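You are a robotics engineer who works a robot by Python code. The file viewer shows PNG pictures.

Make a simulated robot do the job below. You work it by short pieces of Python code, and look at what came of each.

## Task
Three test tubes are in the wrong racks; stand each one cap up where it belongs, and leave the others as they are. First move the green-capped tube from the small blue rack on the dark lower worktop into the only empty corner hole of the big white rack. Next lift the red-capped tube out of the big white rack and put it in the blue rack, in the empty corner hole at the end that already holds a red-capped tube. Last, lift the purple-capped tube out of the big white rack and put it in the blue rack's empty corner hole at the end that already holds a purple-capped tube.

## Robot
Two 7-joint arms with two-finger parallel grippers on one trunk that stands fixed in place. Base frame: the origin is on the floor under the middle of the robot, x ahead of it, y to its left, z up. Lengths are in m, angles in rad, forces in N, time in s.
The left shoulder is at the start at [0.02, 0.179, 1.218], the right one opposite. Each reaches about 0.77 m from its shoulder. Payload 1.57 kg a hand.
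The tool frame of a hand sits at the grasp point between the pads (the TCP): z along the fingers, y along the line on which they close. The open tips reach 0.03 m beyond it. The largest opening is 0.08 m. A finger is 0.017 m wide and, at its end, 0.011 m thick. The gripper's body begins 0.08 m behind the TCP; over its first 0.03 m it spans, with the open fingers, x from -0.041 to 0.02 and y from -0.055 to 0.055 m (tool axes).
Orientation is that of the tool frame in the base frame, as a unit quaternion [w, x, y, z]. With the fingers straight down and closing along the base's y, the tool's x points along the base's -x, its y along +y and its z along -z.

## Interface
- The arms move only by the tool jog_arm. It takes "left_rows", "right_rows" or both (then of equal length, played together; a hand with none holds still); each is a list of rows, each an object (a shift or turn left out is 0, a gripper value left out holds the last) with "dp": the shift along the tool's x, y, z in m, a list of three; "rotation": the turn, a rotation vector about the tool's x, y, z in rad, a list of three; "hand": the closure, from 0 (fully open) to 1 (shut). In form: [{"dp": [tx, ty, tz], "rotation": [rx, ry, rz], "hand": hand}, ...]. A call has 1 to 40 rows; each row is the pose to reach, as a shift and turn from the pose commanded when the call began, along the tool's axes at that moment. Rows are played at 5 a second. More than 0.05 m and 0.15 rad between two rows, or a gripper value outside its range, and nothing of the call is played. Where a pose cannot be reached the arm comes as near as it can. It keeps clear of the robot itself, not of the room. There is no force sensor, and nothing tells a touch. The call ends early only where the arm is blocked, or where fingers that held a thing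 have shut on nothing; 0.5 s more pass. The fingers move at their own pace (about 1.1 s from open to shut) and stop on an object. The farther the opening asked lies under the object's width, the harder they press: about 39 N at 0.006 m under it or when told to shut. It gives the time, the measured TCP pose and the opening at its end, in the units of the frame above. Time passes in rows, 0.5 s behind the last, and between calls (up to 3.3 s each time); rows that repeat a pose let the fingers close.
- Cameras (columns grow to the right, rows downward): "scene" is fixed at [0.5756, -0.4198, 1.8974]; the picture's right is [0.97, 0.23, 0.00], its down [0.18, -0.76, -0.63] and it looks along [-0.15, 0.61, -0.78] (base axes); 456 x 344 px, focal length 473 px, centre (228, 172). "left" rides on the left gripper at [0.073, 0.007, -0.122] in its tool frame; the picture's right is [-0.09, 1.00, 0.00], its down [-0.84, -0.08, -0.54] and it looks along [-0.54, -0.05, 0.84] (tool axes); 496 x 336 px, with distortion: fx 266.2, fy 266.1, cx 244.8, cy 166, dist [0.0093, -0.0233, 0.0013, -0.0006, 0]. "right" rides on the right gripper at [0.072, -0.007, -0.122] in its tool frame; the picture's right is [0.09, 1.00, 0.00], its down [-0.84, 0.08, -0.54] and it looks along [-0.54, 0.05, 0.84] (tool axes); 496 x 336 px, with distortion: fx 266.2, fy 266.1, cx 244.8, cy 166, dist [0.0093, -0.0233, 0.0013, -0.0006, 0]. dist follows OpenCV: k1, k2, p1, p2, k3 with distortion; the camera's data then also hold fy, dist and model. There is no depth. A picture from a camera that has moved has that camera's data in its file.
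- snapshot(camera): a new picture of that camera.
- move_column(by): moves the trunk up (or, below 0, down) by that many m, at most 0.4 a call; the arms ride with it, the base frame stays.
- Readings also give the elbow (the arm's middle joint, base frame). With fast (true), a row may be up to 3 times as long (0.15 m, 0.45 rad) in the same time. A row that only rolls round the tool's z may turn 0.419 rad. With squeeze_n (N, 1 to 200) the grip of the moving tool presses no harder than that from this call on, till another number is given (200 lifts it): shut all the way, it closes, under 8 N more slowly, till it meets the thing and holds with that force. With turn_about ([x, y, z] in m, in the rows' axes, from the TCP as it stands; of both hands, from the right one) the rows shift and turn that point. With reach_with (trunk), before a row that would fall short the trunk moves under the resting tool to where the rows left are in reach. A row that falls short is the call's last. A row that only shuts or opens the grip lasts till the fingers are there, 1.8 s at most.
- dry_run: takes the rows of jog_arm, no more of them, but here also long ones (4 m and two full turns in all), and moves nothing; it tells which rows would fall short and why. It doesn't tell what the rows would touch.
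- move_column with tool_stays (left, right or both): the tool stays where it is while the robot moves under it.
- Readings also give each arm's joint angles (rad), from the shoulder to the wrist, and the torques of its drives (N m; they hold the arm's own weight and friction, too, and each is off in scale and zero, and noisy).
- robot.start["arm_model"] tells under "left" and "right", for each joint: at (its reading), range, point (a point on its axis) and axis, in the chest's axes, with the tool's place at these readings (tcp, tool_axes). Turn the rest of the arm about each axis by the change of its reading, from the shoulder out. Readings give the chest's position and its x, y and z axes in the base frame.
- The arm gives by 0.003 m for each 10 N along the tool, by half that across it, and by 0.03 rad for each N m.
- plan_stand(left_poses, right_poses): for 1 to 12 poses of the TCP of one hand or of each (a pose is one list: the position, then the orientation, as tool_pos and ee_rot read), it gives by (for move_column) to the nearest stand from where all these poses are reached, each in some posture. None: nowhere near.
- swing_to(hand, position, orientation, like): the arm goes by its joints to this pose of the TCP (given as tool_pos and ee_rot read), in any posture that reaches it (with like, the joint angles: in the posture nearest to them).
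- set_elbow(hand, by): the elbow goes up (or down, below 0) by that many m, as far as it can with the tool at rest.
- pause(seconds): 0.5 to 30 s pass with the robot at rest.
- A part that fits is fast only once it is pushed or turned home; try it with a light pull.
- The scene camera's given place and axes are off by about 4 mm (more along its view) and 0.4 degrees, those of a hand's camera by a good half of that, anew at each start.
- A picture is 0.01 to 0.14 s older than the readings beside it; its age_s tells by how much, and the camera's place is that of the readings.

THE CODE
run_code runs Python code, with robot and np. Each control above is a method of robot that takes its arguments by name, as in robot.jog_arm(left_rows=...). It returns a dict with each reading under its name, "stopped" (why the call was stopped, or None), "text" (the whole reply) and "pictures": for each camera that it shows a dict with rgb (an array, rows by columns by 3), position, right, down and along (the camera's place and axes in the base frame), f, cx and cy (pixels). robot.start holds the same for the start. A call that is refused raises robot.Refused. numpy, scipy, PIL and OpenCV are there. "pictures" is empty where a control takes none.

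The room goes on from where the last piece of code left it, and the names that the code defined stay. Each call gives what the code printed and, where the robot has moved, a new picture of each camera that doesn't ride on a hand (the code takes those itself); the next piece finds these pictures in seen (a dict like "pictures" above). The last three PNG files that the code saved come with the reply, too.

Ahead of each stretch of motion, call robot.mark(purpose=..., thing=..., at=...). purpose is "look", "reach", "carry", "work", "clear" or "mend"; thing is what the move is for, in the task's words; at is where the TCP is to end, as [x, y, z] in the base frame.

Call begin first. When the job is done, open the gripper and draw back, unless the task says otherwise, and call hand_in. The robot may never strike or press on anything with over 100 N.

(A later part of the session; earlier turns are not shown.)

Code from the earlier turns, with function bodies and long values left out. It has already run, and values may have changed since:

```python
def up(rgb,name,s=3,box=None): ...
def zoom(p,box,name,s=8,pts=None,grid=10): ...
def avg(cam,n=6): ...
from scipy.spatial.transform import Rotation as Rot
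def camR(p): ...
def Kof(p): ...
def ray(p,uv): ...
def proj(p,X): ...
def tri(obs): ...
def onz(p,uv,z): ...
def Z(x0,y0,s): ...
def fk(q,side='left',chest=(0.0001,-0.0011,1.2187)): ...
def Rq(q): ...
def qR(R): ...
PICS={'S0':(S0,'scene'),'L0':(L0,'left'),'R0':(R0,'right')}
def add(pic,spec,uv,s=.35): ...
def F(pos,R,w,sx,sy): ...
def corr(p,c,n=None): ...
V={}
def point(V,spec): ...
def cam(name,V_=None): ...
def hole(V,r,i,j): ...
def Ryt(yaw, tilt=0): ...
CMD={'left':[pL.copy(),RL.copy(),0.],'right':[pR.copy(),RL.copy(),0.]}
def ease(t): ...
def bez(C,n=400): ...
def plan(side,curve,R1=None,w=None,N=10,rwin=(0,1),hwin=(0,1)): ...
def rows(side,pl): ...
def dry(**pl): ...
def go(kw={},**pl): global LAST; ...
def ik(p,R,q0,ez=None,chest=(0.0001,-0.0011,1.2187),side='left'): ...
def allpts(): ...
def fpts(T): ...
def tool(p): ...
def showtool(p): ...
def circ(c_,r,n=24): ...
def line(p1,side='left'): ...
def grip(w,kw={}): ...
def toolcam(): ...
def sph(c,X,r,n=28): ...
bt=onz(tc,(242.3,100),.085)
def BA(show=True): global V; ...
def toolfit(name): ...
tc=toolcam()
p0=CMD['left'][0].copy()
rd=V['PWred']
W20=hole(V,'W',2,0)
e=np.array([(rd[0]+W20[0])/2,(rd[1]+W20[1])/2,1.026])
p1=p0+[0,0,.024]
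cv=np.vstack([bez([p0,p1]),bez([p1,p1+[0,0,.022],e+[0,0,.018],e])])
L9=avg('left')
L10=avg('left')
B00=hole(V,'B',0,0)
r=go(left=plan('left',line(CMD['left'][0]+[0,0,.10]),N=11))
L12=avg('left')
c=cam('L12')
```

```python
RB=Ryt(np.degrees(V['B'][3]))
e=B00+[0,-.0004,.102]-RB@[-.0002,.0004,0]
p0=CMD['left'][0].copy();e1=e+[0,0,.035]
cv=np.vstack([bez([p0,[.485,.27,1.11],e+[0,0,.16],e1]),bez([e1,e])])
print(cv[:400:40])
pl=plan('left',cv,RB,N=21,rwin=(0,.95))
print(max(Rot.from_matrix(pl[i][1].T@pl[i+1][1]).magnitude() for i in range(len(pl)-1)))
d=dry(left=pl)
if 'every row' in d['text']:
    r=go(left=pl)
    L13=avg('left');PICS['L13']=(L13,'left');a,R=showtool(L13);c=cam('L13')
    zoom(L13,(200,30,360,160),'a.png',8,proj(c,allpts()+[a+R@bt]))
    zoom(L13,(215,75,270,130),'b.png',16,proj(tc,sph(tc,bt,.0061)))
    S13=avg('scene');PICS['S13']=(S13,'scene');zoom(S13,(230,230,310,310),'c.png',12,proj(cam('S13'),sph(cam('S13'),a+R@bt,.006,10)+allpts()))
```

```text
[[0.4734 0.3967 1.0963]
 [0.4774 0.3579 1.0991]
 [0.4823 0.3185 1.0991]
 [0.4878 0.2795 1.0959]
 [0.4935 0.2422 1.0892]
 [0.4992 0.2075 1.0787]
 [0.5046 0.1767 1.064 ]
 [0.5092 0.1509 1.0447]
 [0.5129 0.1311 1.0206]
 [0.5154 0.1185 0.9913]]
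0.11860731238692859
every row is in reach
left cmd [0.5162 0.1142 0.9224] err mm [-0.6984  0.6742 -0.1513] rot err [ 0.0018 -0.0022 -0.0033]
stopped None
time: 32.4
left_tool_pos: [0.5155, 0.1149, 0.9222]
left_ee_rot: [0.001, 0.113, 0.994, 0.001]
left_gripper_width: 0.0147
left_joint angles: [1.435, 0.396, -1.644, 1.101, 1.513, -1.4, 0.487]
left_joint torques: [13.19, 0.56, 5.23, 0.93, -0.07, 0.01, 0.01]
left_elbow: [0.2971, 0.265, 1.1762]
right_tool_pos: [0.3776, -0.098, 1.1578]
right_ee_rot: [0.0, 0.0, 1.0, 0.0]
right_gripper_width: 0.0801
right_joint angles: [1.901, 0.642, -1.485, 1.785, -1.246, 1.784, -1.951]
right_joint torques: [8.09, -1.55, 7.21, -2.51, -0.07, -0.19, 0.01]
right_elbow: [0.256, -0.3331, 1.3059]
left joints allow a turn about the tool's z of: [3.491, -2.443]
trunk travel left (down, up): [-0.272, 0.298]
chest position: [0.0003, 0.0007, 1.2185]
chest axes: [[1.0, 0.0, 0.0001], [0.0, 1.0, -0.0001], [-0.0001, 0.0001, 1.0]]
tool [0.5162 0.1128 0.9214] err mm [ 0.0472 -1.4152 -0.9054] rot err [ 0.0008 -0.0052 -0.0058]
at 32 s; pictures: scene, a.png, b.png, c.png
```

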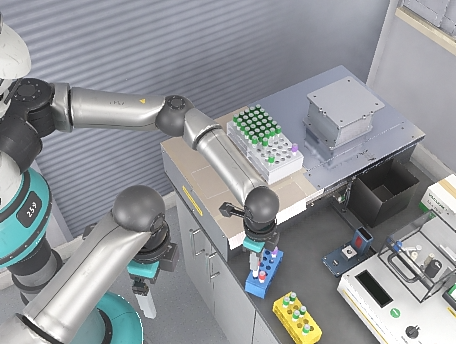

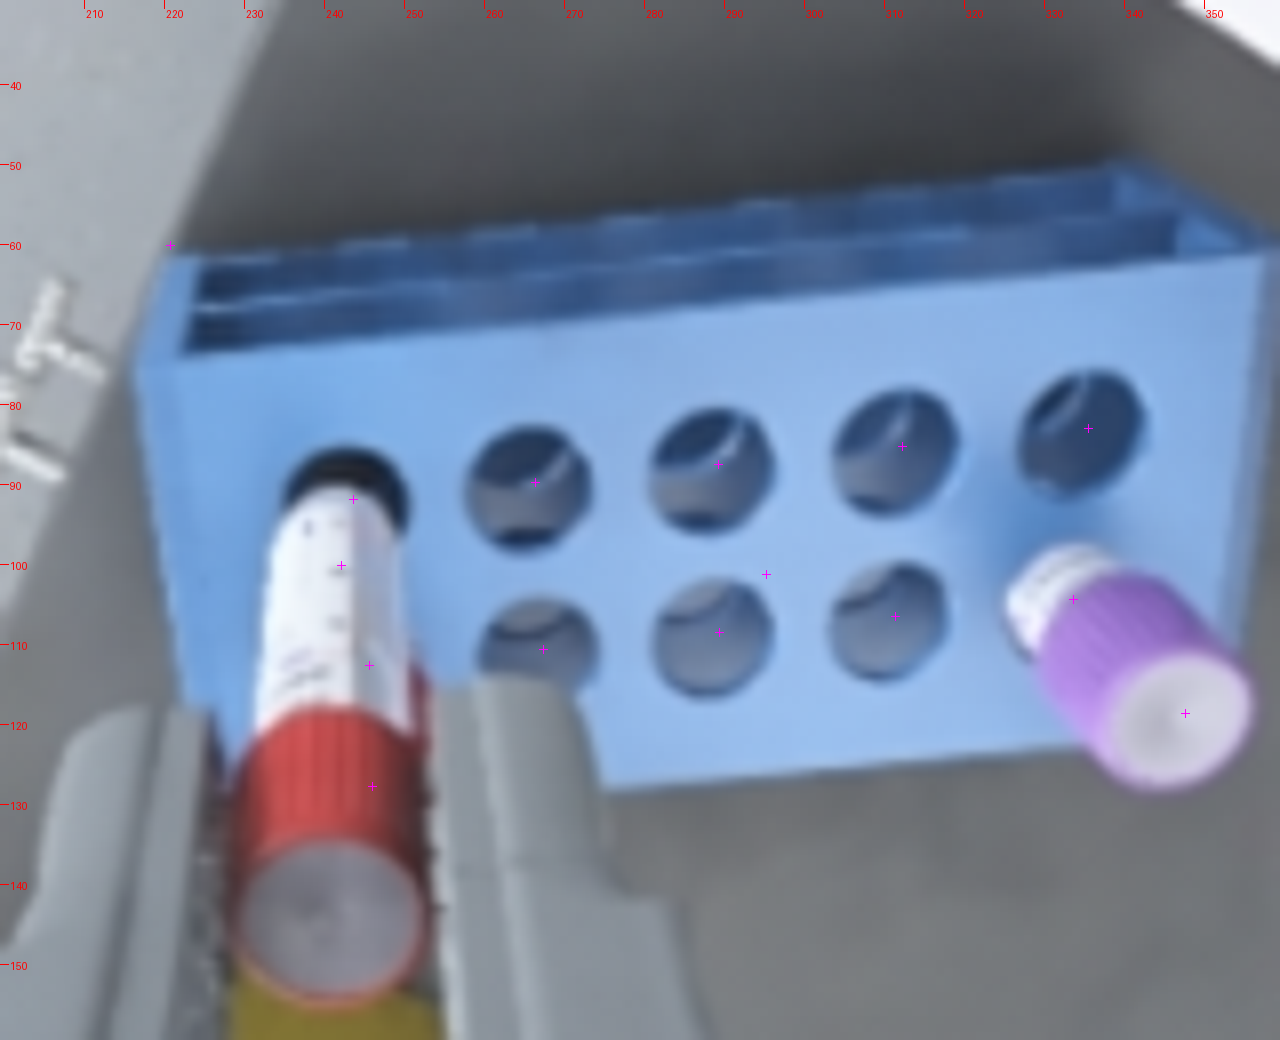

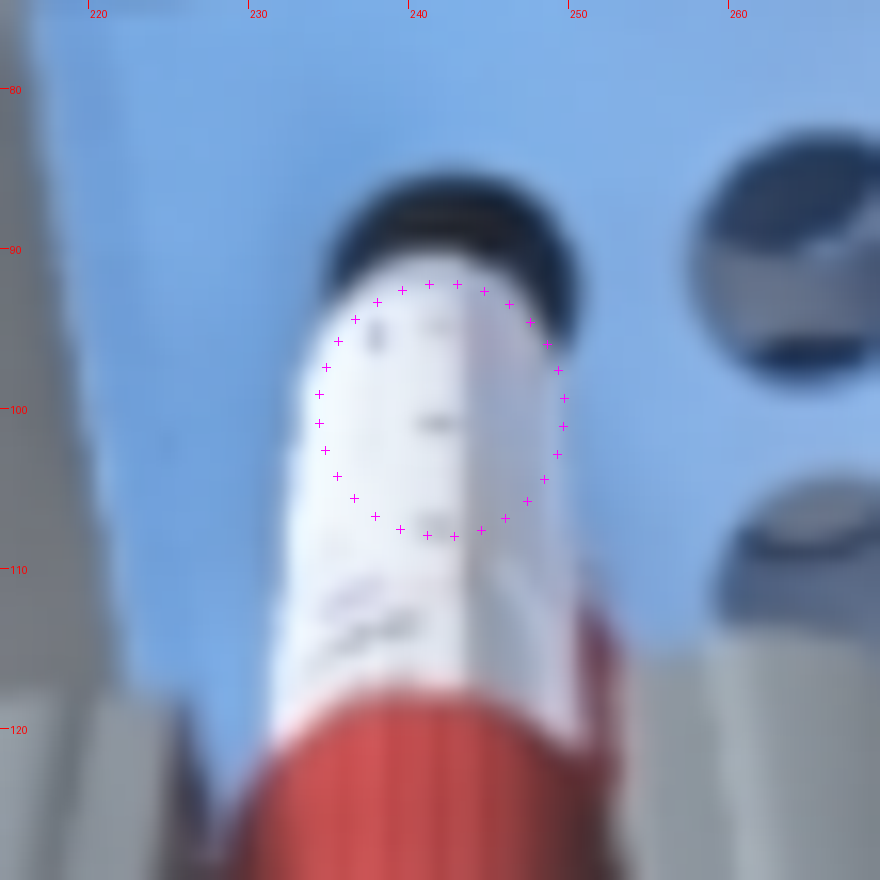

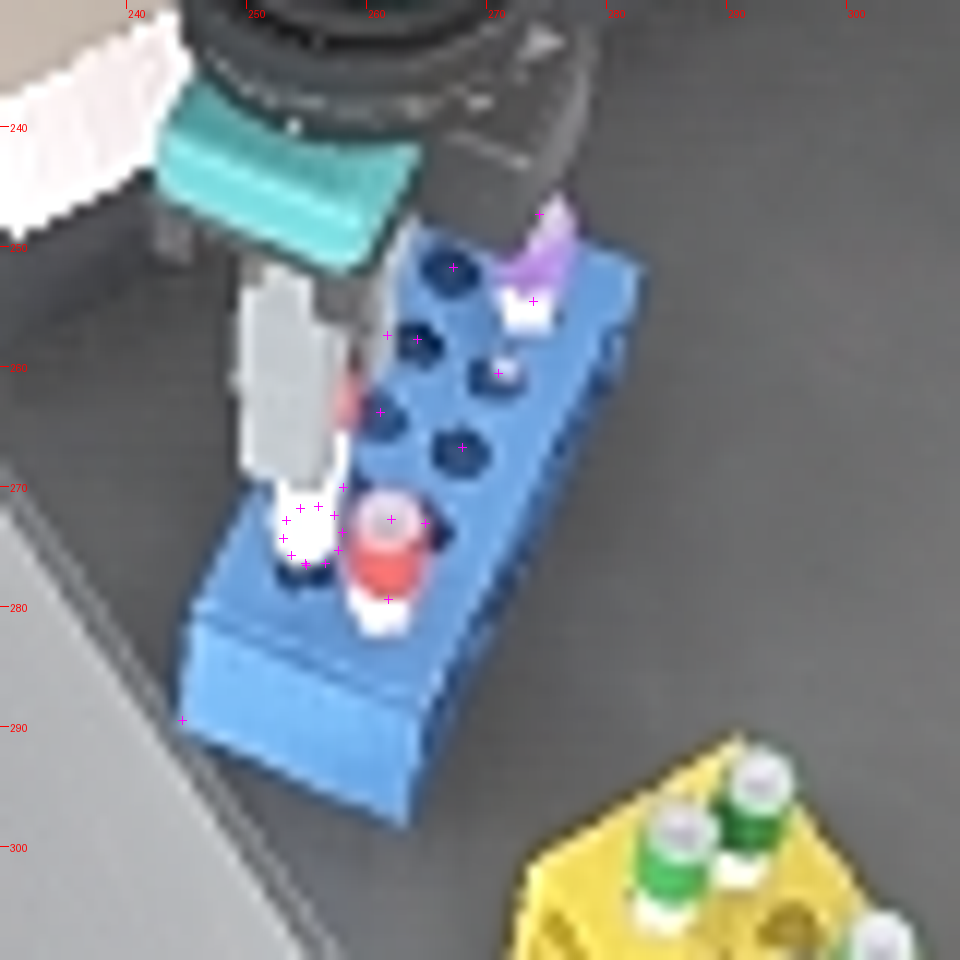

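```python
h=onz(tc,Z(200,30,8)(347,506),.1016);print('hole in tool',h)
for z in (.085,.087): 
    b=onz(tc,(241.3,98.0),z);print(b,'needed shift world',RB@(h-b))
print('cap',onz(tc,Z(200,30,8)(330,917),.0105))
R13=avg('right');PICS['R13']=(R13,'right');zoom(R13,(320,110,410,190),'c.png',12,proj(cam('R13'),allpts()+[B00+[0,0,z] for z in(.01,.02,.04,.06)]))
```

```text
hole in tool [-0.      0.0012  0.1016]
[0.0011 0.0001 0.085 ] needed shift world [ 0.0013  0.0009 -0.0166]
[0.0004 0.     0.087 ] needed shift world [ 0.0007  0.0011 -0.0146]
cap [-0.0003 -0.      0.0105]
at 32 s; pictures: c.png
```

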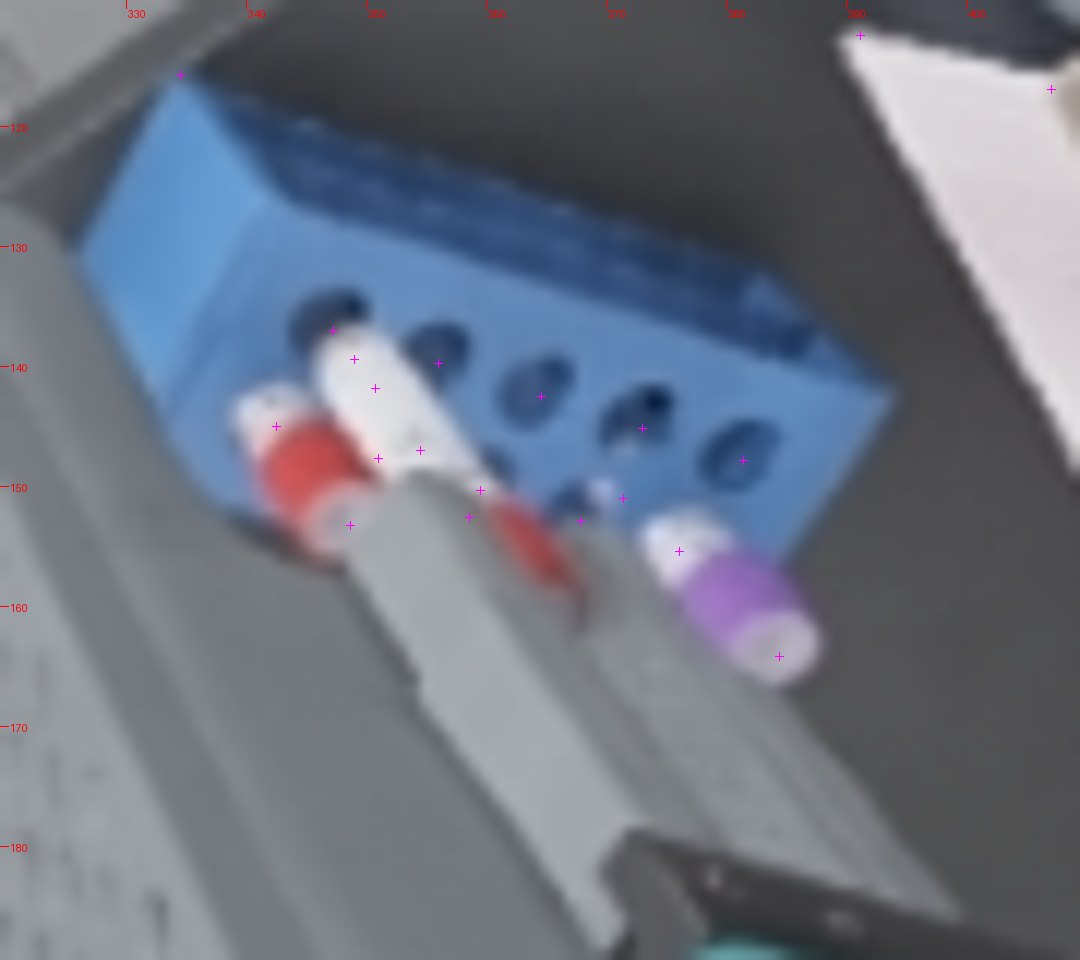

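```python
p0=CMD['left'][0].copy();e=np.array([.5168,.1151,.899])
r=go(left=plan('left',bez([p0,[e[0],e[1],p0[2]-.003],[e[0],e[1],p0[2]-.008],e]),N=6))
L14=avg('left');PICS['L14']=(L14,'left');a,R=showtool(L14);c=cam('L14')
zoom(L14,(200,30,360,160),'a.png',8,proj(c,allpts()+[a+R@bt]))
```

```text
left cmd [0.5168 0.1151 0.899 ] err mm [ 1.4 -1.2  0. ] rot err [ 0.0018 -0.0022 -0.0033]
stopped None
time: 33.9
left_tool_pos: [0.5182, 0.1139, 0.899]
left_ee_rot: [0.001, 0.113, 0.994, 0.001]
left_gripper_width: 0.0147
left_joint angles: [1.391, 0.377, -1.648, 1.054, 1.492, -1.361, 0.464]
left_joint torques: [12.62, -0.26, 5.14, 0.4, 0.03, -0.02, -0.06]
left_elbow: [0.2988, 0.2582, 1.164]
right_tool_pos: [0.3776, -0.0981, 1.1577]
right_ee_rot: [0.0, 0.0, 1.0, 0.0]
right_gripper_width: 0.0801
right_joint angles: [1.899, 0.642, -1.485, 1.785, -1.246, 1.784, -1.951]
right_joint torques: [8.08, -1.32, 7.21, -2.42, -0.07, -0.2, 0.0]
right_elbow: [0.256, -0.3331, 1.3059]
left joints allow a turn about the tool's z of: [3.316, -2.443]
trunk travel left (down, up): [-0.272, 0.298]
chest position: [0.0004, 0.0006, 1.2185]
chest axes: [[1.0, 0.0, 0.0], [0.0, 1.0, 0.0], [0.0, 0.0, 1.0]]
tool [0.5172 0.1144 0.8985] err mm [ 0.3806 -0.6993 -0.5282] rot err [-0.001  -0.0036 -0.0043]
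at 34 s; pictures: scene, a.png
```

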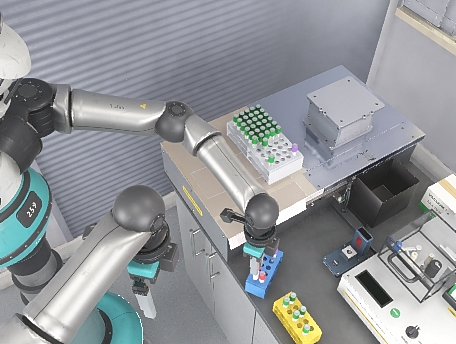

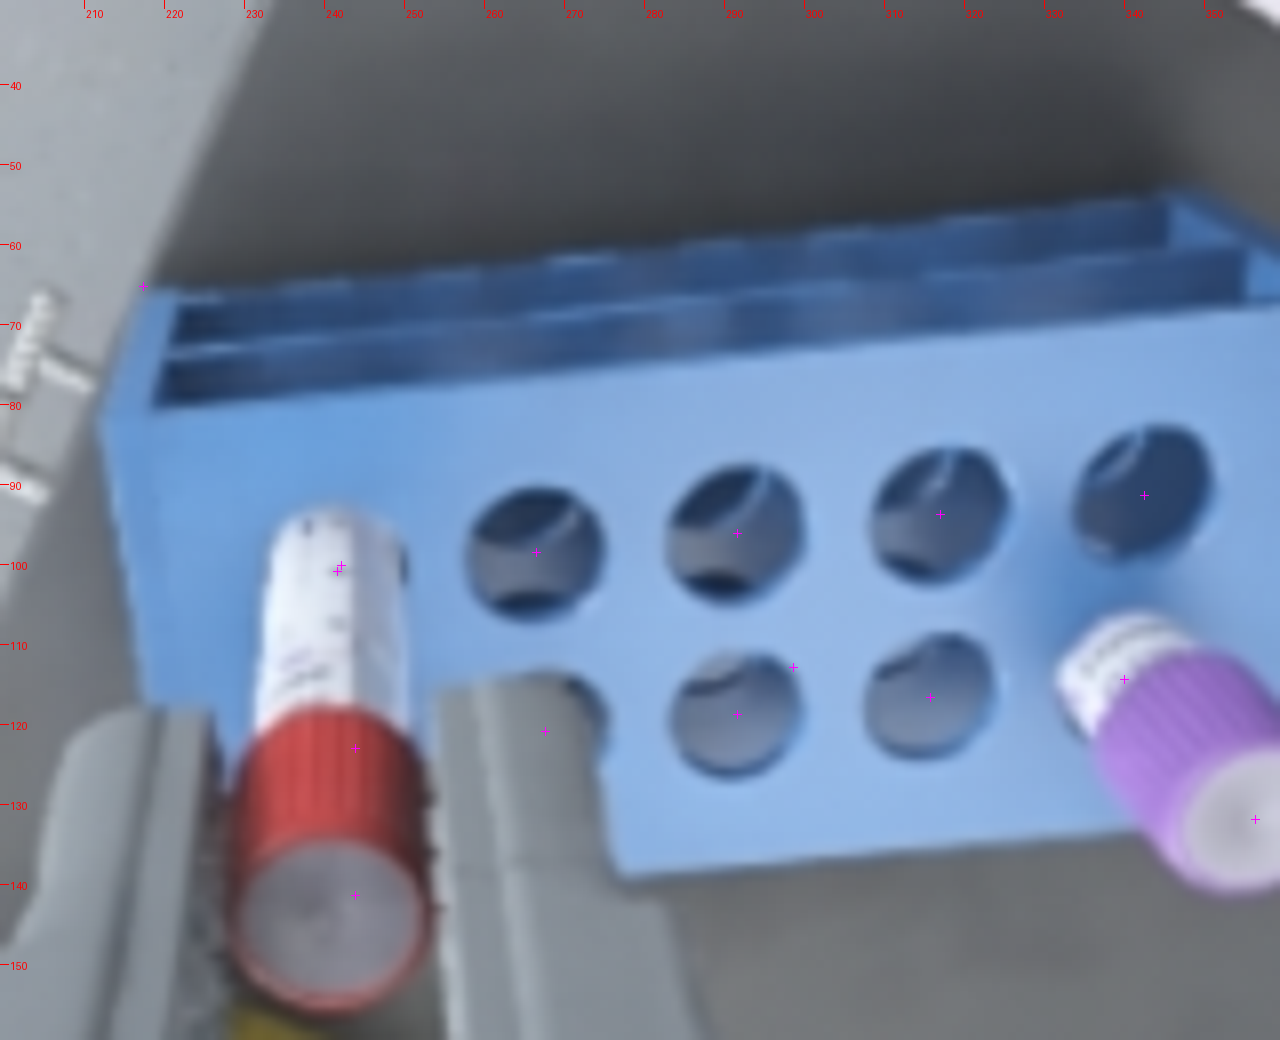

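```python
r=go(left=plan('left',line([.5160,.1153,.8665]),N=7))
L15=avg('left');PICS['L15']=(L15,'left');a,R=showtool(L15);c=cam('L15')
zoom(L15,(195,55,375,195),'a.png',7,proj(c,allpts()))
```

```text
left cmd [0.516  0.1153 0.8665] err mm [0.2 0.4 0.2] rot err [-0.0002 -0.002  -0.0033]
stopped None
time: 35.6
left_tool_pos: [0.5162, 0.1157, 0.8667]
left_ee_rot: [0.001, 0.113, 0.994, 0.0]
left_gripper_width: 0.0147
left_joint angles: [1.33, 0.354, -1.653, 0.998, 1.464, -1.307, 0.442]
left_joint torques: [12.39, 0.1, 4.41, 0.69, -0.07, -0.05, -0.01]
left_elbow: [0.2922, 0.2544, 1.1506]
right_tool_pos: [0.3777, -0.0981, 1.1577]
right_ee_rot: [0.0, 0.0, 1.0, 0.0]
right_gripper_width: 0.0801
right_joint angles: [1.899, 0.642, -1.485, 1.785, -1.246, 1.784, -1.951]
right_joint torques: [8.1, -1.36, 7.12, -2.52, -0.05, -0.18, 0.0]
right_elbow: [0.256, -0.3331, 1.3059]
left joints allow a turn about the tool's z of: [3.316, -2.618]
trunk travel left (down, up): [-0.272, 0.298]
chest position: [0.0004, 0.0006, 1.2185]
chest axes: [[1.0, 0.0, 0.0], [0.0, 1.0, 0.0], [0.0, 0.0, 1.0]]
tool [0.5149 0.1153 0.8652] err mm [-1.055   0.022  -1.3147] rot err [-0.0021 -0.0034 -0.0049]
at 36 s; pictures: scene, a.png
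```

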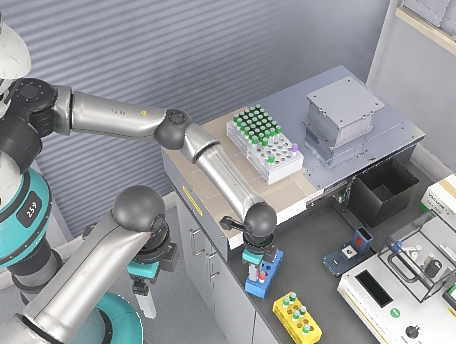

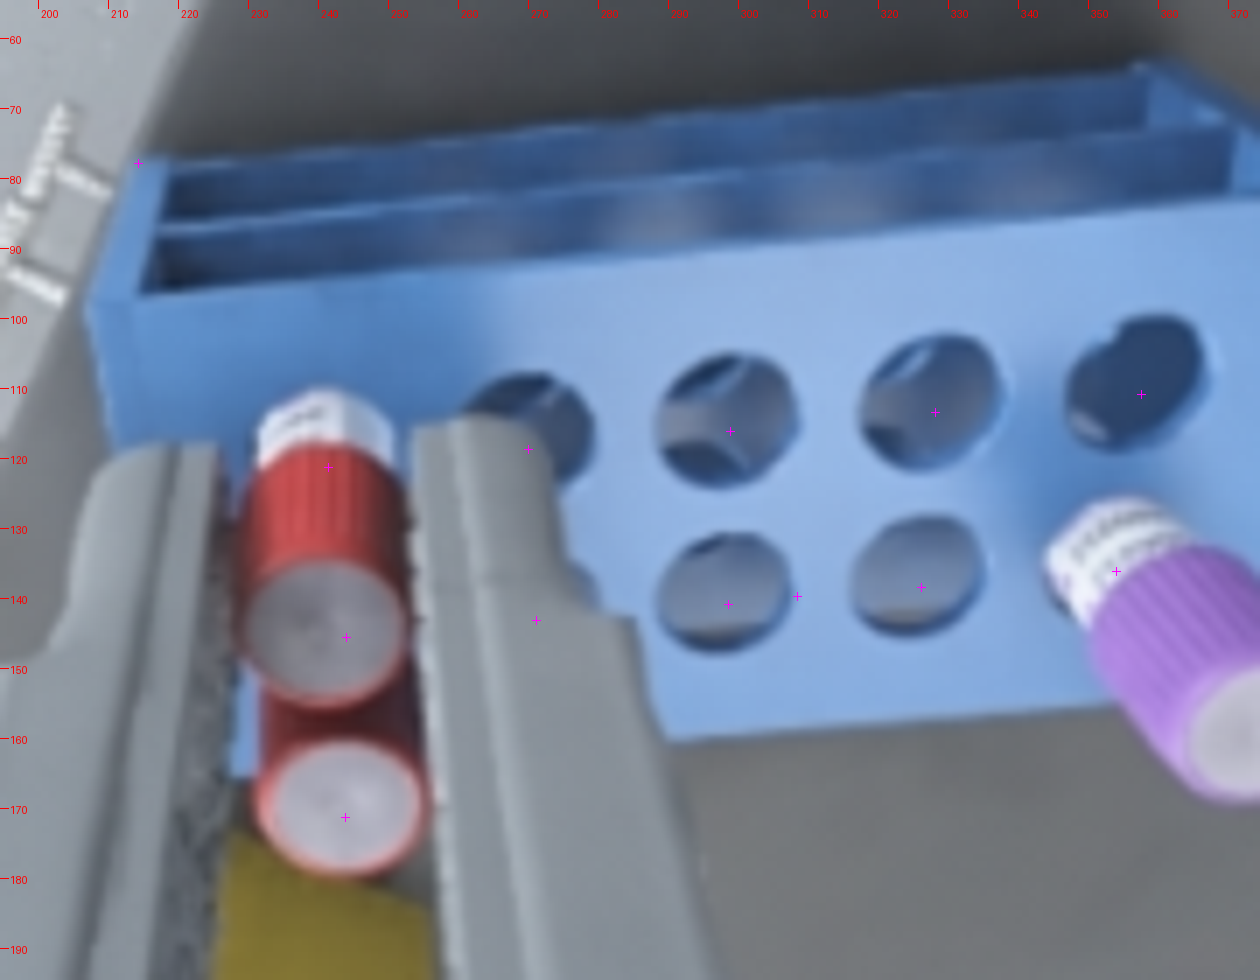

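```python
p0=CMD['left'][0].copy()
pu=V['PWpurple'];W04=hole(V,'W',0,4);print(pu,W04)
RP=Ryt(20,8)
gm=np.array([pu[0]*.35+W04[0]*.65,pu[1]*.35+W04[1]*.65,.9762]);gp=gm-RP@[0,0,.02]
e=gp+[0,0,.033];p1=p0+[0,0,.03]
cv=np.vstack([bez([p0,p1]),bez([p1,p1+[0,0,.16],e+[-.005,-.03,.075],e])]);print(cv[400::40])
pl=plan('left',cv,RP,.032,N=21,rwin=(.1,1),hwin=(.2,.6))
d=dry(left=pl+[(gp,RP,None),(gp+[0,0,.07],RP,None)])
if 'every row' in d['text']:
    robot.mark(purpose='clear',thing='red-capped tube',at=p1.tolist())
    r=grip(.028)
    robot.mark(purpose='reach',thing='purple-capped tube in the white rack',at=gp.tolist())
    r=go(left=plan('left',cv,RP,N=21,rwin=(.1,1)))
    L16=avg('left');PICS['L16']=(L16,'left');a,R=showtool(L16);c=cam('L16')
    up(L16['rgb'],'b.png',2.5)
    zoom(L16,(170,30,330,160),'a.png',8,proj(c,allpts()))
    S16=avg('scene');PICS['S16']=(S16,'scene');zoom(S16,(230,230,310,310),'c.png',12,proj(cam('S16'),allpts()))
```

```text
[0.5516 0.4212 0.985 ] [0.5527 0.4218 0.9502]
[[0.516  0.1153 0.8965]
 [0.5168 0.1231 0.9412]
 [0.519  0.1443 0.9791]
 [0.5224 0.1759 1.0101]
 [0.5265 0.2146 1.0341]
 [0.531  0.2573 1.051 ]
 [0.5358 0.3008 1.0609]
 [0.5403 0.3421 1.0637]
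 [0.5444 0.378  1.0592]
 [0.5476 0.4053 1.0475]]
every row is in reach
left cmd [0.516  0.1153 0.8665] err mm [0.2 0.3 0.2] rot err [ 0.0018 -0.0022 -0.0033]
stopped None
time: 36.2
left_tool_pos: [0.5162, 0.1156, 0.8667]
left_ee_rot: [0.001, 0.113, 0.994, 0.001]
left_gripper_width: 0.028
left_joint angles: [1.33, 0.354, -1.653, 0.998, 1.464, -1.307, 0.442]
left_joint torques: [12.47, 0.02, 4.71, 0.94, 0.02, -0.04, 0.04]
left_elbow: [0.2922, 0.2544, 1.1506]
right_tool_pos: [0.3777, -0.0981, 1.1577]
right_ee_rot: [0.0, 0.0, 1.0, 0.0]
right_gripper_width: 0.0801
right_joint angles: [1.899, 0.642, -1.485, 1.785, -1.246, 1.784, -1.951]
right_joint torques: [8.1, -1.4, 7.3, -2.44, -0.05, -0.2, 0.01]
right_elbow: [0.256, -0.3331, 1.3059]
left joints allow a turn about the tool's z of: [3.316, -2.618]
trunk travel left (down, up): [-0.272, 0.298]
chest position: [0.0004, 0.0006, 1.2185]
chest axes: [[1.0, 0.0, 0.0], [0.0, 1.0, 0.0], [0.0, 0.0, 1.0]]
left cmd [0.5497 0.4206 1.029 ] err mm [-0.0221 -0.9413 -0.3054] rot err [ 0.0014  0.0038 -0.0044]
stopped None
time: 40.7
left_tool_pos: [0.5497, 0.4197, 1.0287]
left_ee_rot: [0.067, -0.171, 0.983, 0.013]
left_gripper_width: 0.028
left_joint angles: [1.588, 0.7, -1.508, 0.564, 1.484, -1.487, 0.208]
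left_joint torques: [12.44, 0.05, 3.3, 1.54, -0.13, 0.18, 0.02]
left_elbow: [0.2601, 0.3435, 1.2255]
right_tool_pos: [0.3776, -0.098, 1.1577]
right_ee_rot: [0.0, 0.0, 1.0, 0.0]
right_gripper_width: 0.0801
right_joint angles: [1.899, 0.642, -1.485, 1.787, -1.248, 1.784, -1.951]
right_joint torques: [8.04, -1.28, 7.33, -2.65, -0.06, -0.21, 0.01]
right_elbow: [0.256, -0.3331, 1.3059]
left joints allow a turn about the tool's z of: [3.142, -2.793]
trunk travel left (down, up): [-0.272, 0.298]
chest position: [0.0003, 0.0007, 1.2185]
chest axes: [[1.0, 0.0, 0.0001], [0.0, 1.0, -0.0001], [-0.0001, 0.0001, 1.0]]
tool [0.5509 0.4199 1.028 ] err mm [ 1.1951 -0.7691 -1.0403] rot err [ 0.0024  0.0008 -0.0074]
at 41 s; pictures: scene, b.png, a.png, c.png
```

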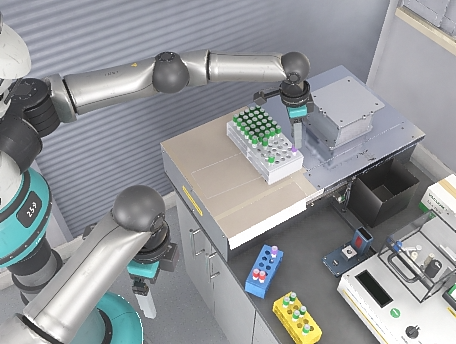

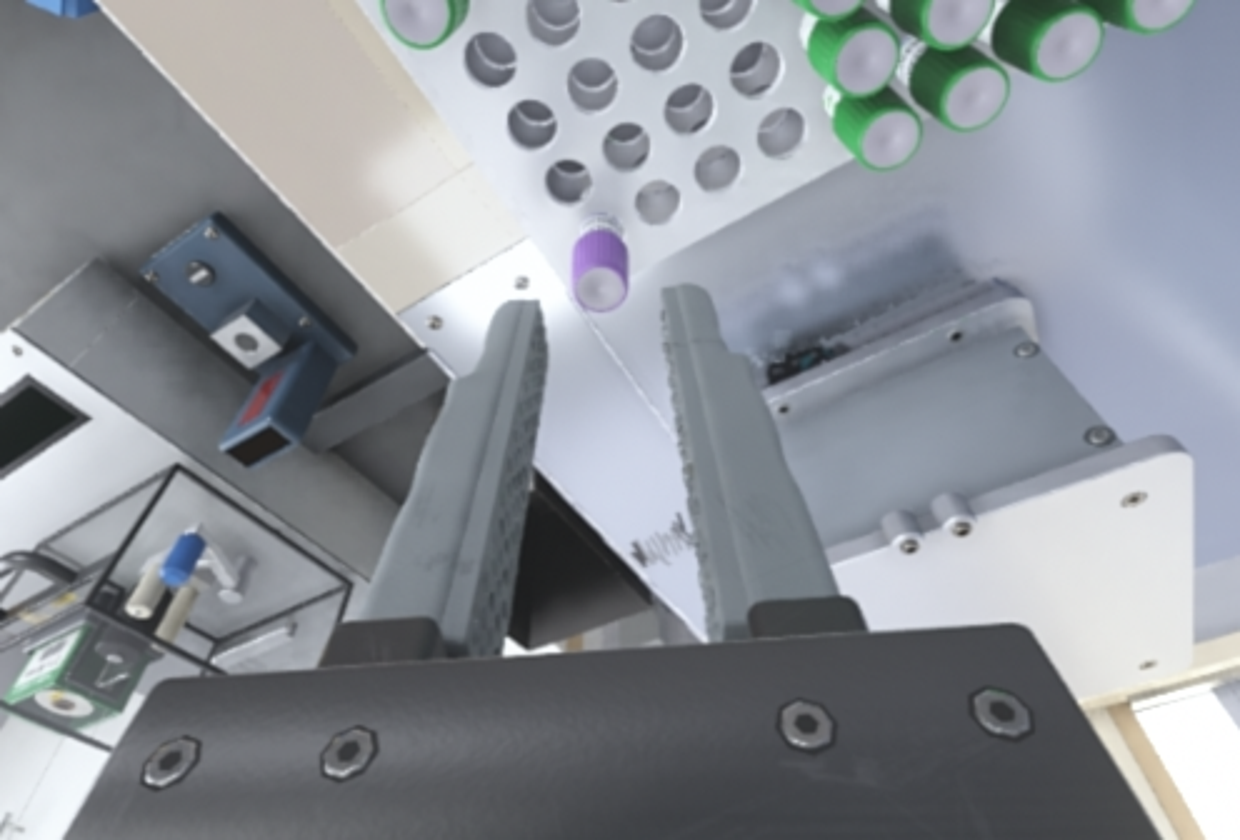

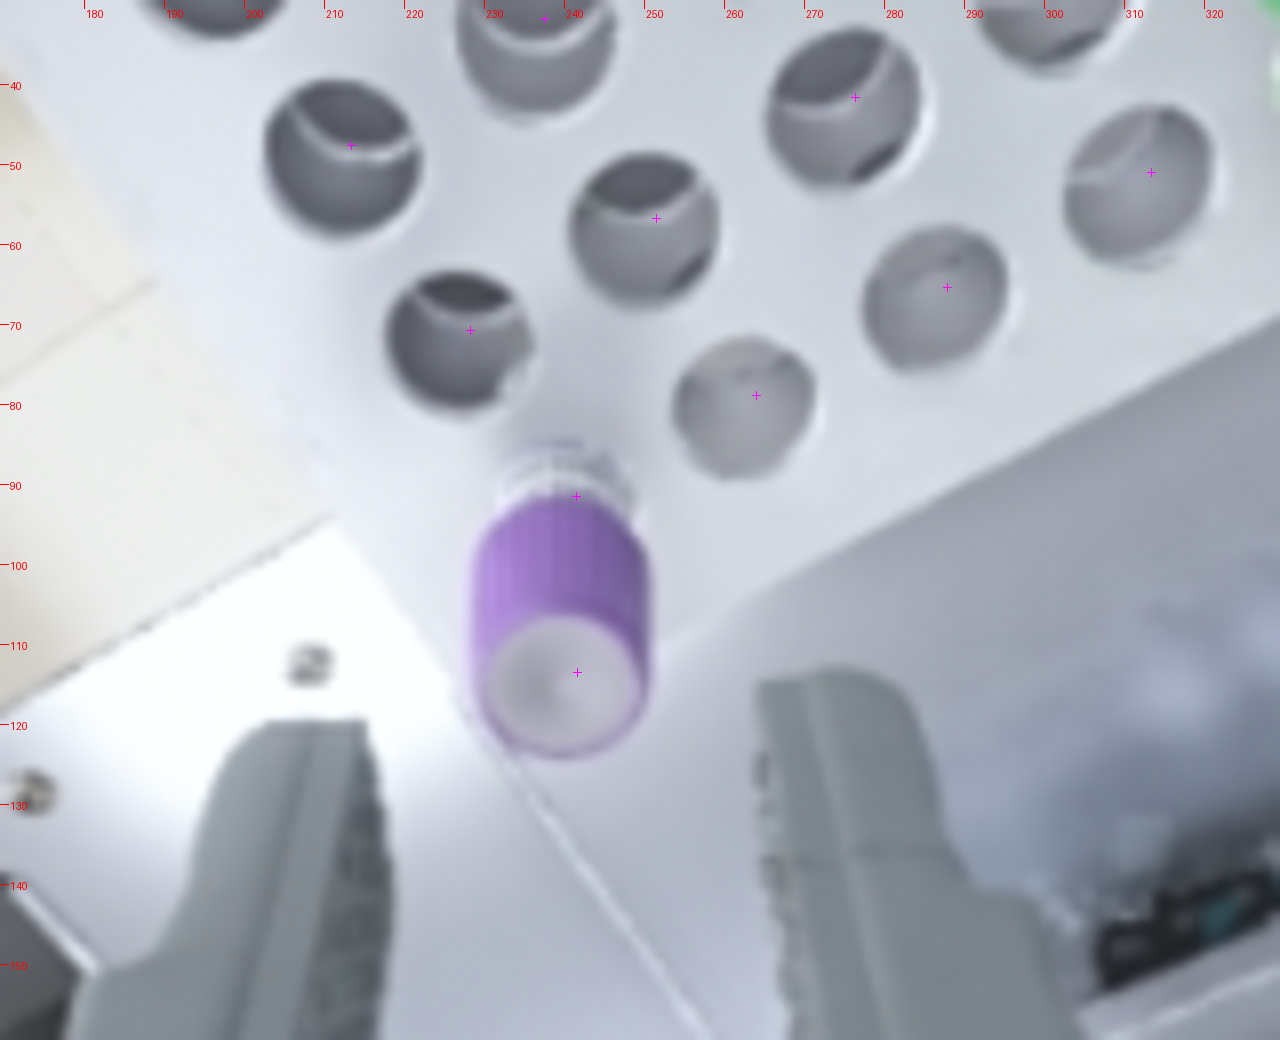

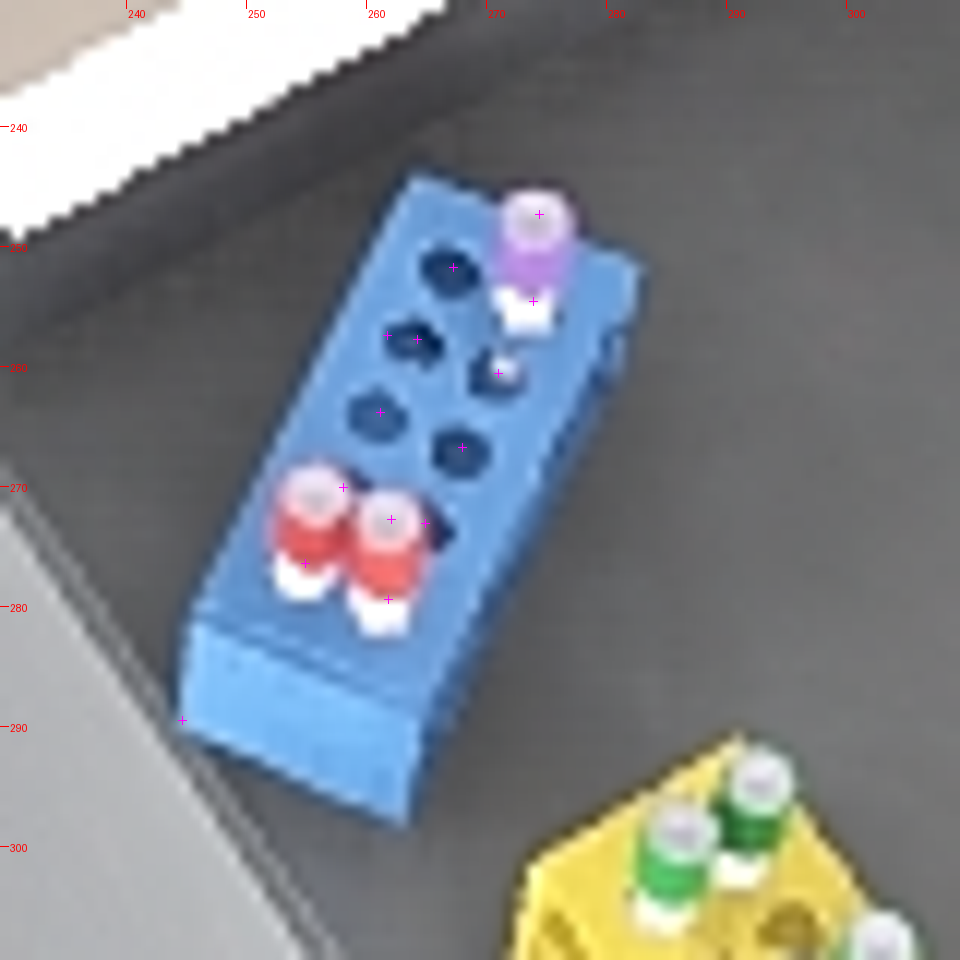

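```python
def cmdcam(z=None):
    p,R,_=CMD['left'];q=dict(tc);q['position']=p+R@tc['position'];q['right'],q['down'],q['along']=(R@camR(tc)).T;return q
cc=cmdcam();za=Z(170,30,8)
o1=onz(cc,za(562,685),.9855)-pu;o2=onz(cc,za(460,341),.9502)-hole(V,'W',0,3);print(o1,o2)
if np.linalg.norm(o2[:2])<.002:
    r=go(left=plan('left',line(gp+[o2[0]*.4,o2[1]*.4,0]),N=5))
    L17=avg('left');PICS['L17']=(L17,'left');a,R=showtool(L17);cc=cmdcam()
    zoom(L17,(170,45,330,175),'a.png',7,proj(cc,allpts()))
    if r['stopped'] is None and np.linalg.norm(np.array(r['left_tool_pos'])-CMD['left'][0])<.002:
        r=grip(0,dict(squeeze_n=16))
        L18=avg('left');PICS['L18']=(L18,'left');a,R=showtool(L18)
        zoom(L18,(170,45,330,175),'b.png',7,proj(cc,allpts()))
```

```text
[ 0.0006 -0.0002  0.0005] [ 0.0005 -0.0001  0.    ]
left cmd [0.5499 0.4206 0.996 ] err mm [ 0.5956 -1.1963 -1.0054] rot err [ 0.0014  0.0038 -0.0044]
stopped None
time: 42.0
left_tool_pos: [0.5505, 0.4194, 0.995]
left_ee_rot: [0.067, -0.171, 0.983, 0.013]
left_gripper_width: 0.028
left_joint angles: [1.518, 0.702, -1.494, 0.567, 1.48, -1.426, 0.211]
left_joint torques: [12.14, 0.48, 3.14, 0.84, -0.13, 0.17, 0.08]
left_elbow: [0.2599, 0.3475, 1.2084]
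right_tool_pos: [0.3778, -0.0982, 1.1577]
right_ee_rot: [0.0, 0.0, 1.0, 0.0]
right_gripper_width: 0.0801
right_joint angles: [1.899, 0.642, -1.485, 1.787, -1.248, 1.784, -1.951]
right_joint torques: [8.14, -1.41, 7.25, -2.53, -0.05, -0.2, -0.01]
right_elbow: [0.256, -0.3331, 1.3059]
left joints allow a turn about the tool's z of: [3.142, -2.793]
trunk travel left (down, up): [-0.272, 0.298]
chest position: [0.0005, 0.0005, 1.2185]
chest axes: [[1.0, 0.0, -0.0001], [0.0, 1.0, 0.0001], [0.0001, -0.0001, 1.0]]
tool [0.5498 0.4192 0.9951] err mm [-0.063  -1.3869 -0.8687] rot err [ 0.0018  0.0021 -0.0062]
left cmd [0.5499 0.4206 0.996 ] err mm [ 0.5956 -1.1963 -0.9054] rot err [ 0.0037 -0.      0.0019]
stopped None
time: 43.2
left_tool_pos: [0.5505, 0.4194, 0.9951]
left_ee_rot: [0.069, -0.174, 0.982, 0.014]
left_gripper_width: 0.0146
left_joint angles: [1.518, 0.7, -1.492, 0.567, 1.478, -1.426, 0.218]
left_joint torques: [12.54, 0.37, 3.59, 0.74, -0.08, 0.09, -0.03]
left_elbow: [0.2599, 0.3475, 1.2084]
right_tool_pos: [0.3777, -0.0981, 1.1577]
right_ee_rot: [0.0, 0.0, 1.0, 0.0]
right_gripper_width: 0.0801
right_joint angles: [1.899, 0.642, -1.485, 1.787, -1.248, 1.784, -1.951]
right_joint torques: [8.13, -1.28, 7.33, -2.57, -0.07, -0.19, -0.01]
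right_elbow: [0.256, -0.3331, 1.3059]
left joints allow a turn about the tool's z of: [3.142, -2.793]
trunk travel left (down, up): [-0.272, 0.298]
chest position: [0.0004, 0.0006, 1.2185]
chest axes: [[1.0, 0.0, 0.0], [0.0, 1.0, 0.0], [0.0, 0.0, 1.0]]
tool [0.5502 0.4184 0.9953] err mm [ 0.3293 -2.1494 -0.7353] rot err [0.0026 0.0008 0.0002]
at 43 s; pictures: scene, a.png, b.png
```

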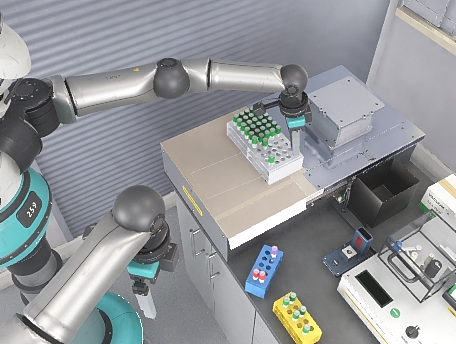

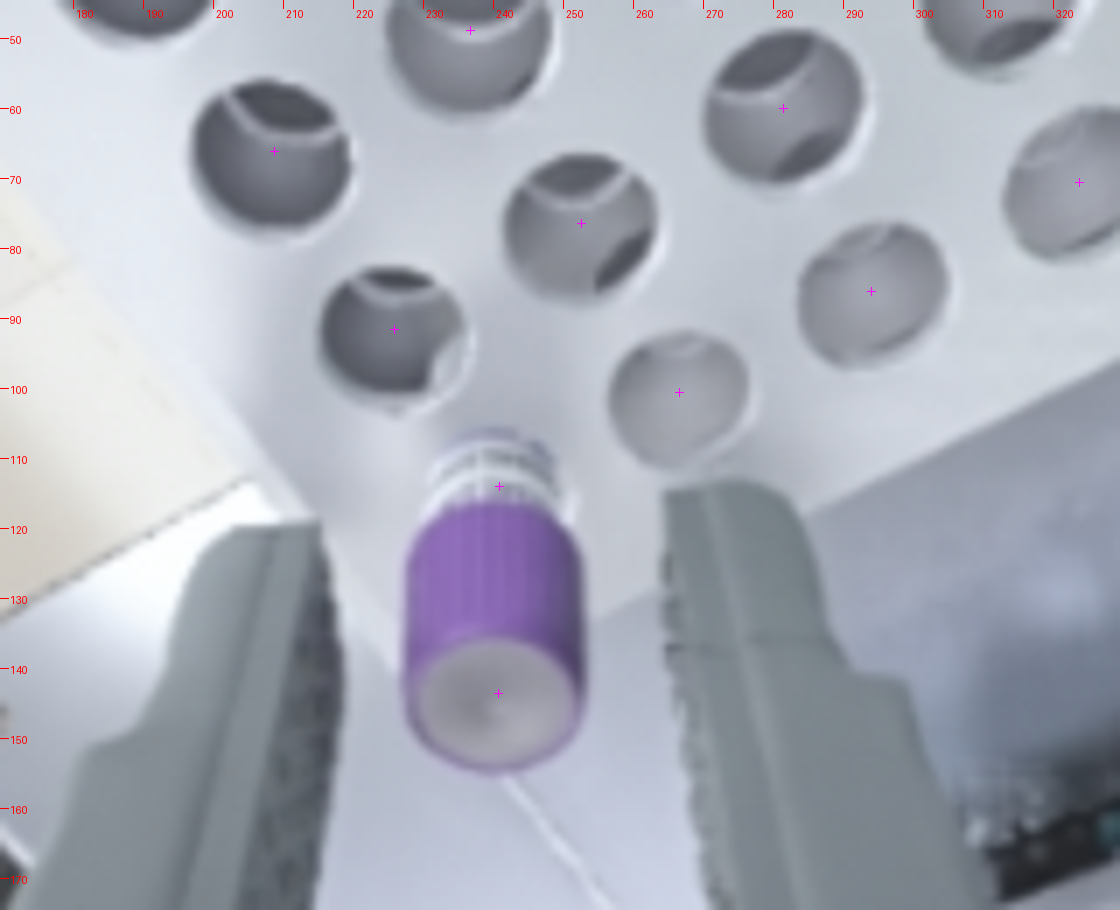

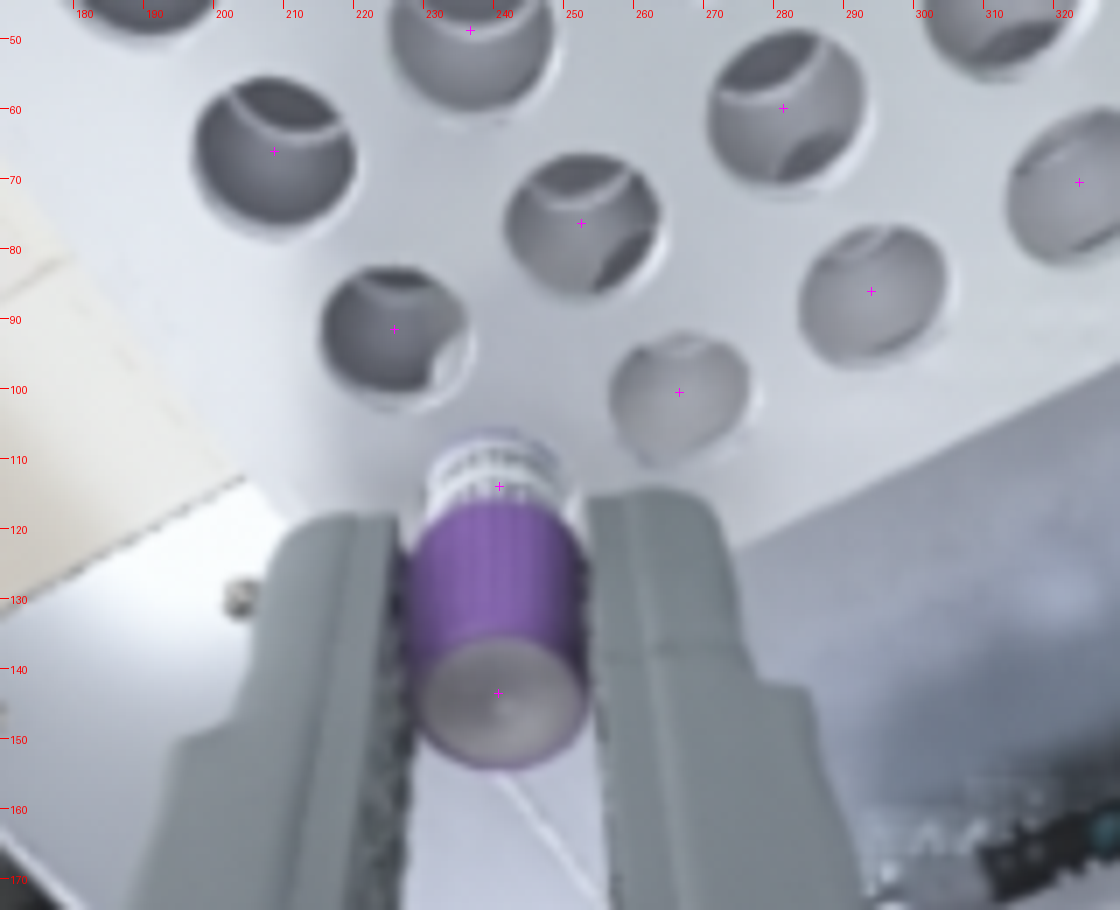

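```python
B40=hole(V,'B',4,0)+[-.0002,-.0009,0];print(B40)
RQ=Ryt(np.degrees(V['B'][3]),8)
fin=np.array([B40[0],B40[1],.8465])-RQ@[0,0,.02];print(fin)
robot.mark(purpose='carry',thing="purple-capped tube to the blue rack's empty corner hole at the purple end",at=fin.tolist())
pl=plan('left',line(CMD['left'][0]+[0,0,.07]),N=9)
d=dry(left=pl)
if 'every row' in d['text']:
    r=go(left=pl)
    L19=avg('left');PICS['L19']=(L19,'left');a,R=showtool(L19);cc=cmdcam()
    bp=np.array([0,0,.02])+RP.T@[0,0,-.066];print(bp)
    zoom(L19,(170,25,330,160),'a.png',7,np.vstack([proj(cc,allpts()),proj(tc,sph(tc,bp,.0061,12))]))
```

```text
[0.5332 0.1888 0.8204]
[0.5305 0.1894 0.8663]
every row is in reach
left cmd [0.5499 0.4206 1.066 ] err mm [ 0.1956  1.3037 -0.1054] rot err [ 0.0037 -0.      0.0019]
stopped None
time: 45.3
left_tool_pos: [0.5501, 0.4219, 1.0659]
left_ee_rot: [0.069, -0.174, 0.982, 0.014]
left_gripper_width: 0.0145
left_joint angles: [1.679, 0.67, -1.562, 0.503, 1.517, -1.546, 0.182]
left_joint torques: [12.59, -0.84, 3.28, 0.41, -0.05, 0.09, -0.06]
left_elbow: [0.2634, 0.337, 1.2439]
right_tool_pos: [0.3777, -0.0982, 1.1577]
right_ee_rot: [0.0, 0.0, 1.0, 0.0]
right_gripper_width: 0.0801
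right_joint angles: [1.899, 0.642, -1.485, 1.785, -1.246, 1.784, -1.951]
right_joint torques: [8.11, -1.19, 7.26, -2.55, -0.06, -0.2, 0.0]
right_elbow: [0.256, -0.3331, 1.3059]
left joints allow a turn about the tool's z of: [3.142, -2.793]
trunk travel left (down, up): [-0.272, 0.298]
chest position: [0.0004, 0.0005, 1.2184]
chest axes: [[1.0, 0.0, 0.0], [0.0, 1.0, 0.0001], [0.0, -0.0001, 1.0]]
tool [0.5499 0.421  1.0659] err mm [-0.0396  0.4353 -0.1146] rot err [0.0026 0.0005 0.0001]
[0.0092 0.     0.0854]
at 45 s; pictures: scene, a.png
```

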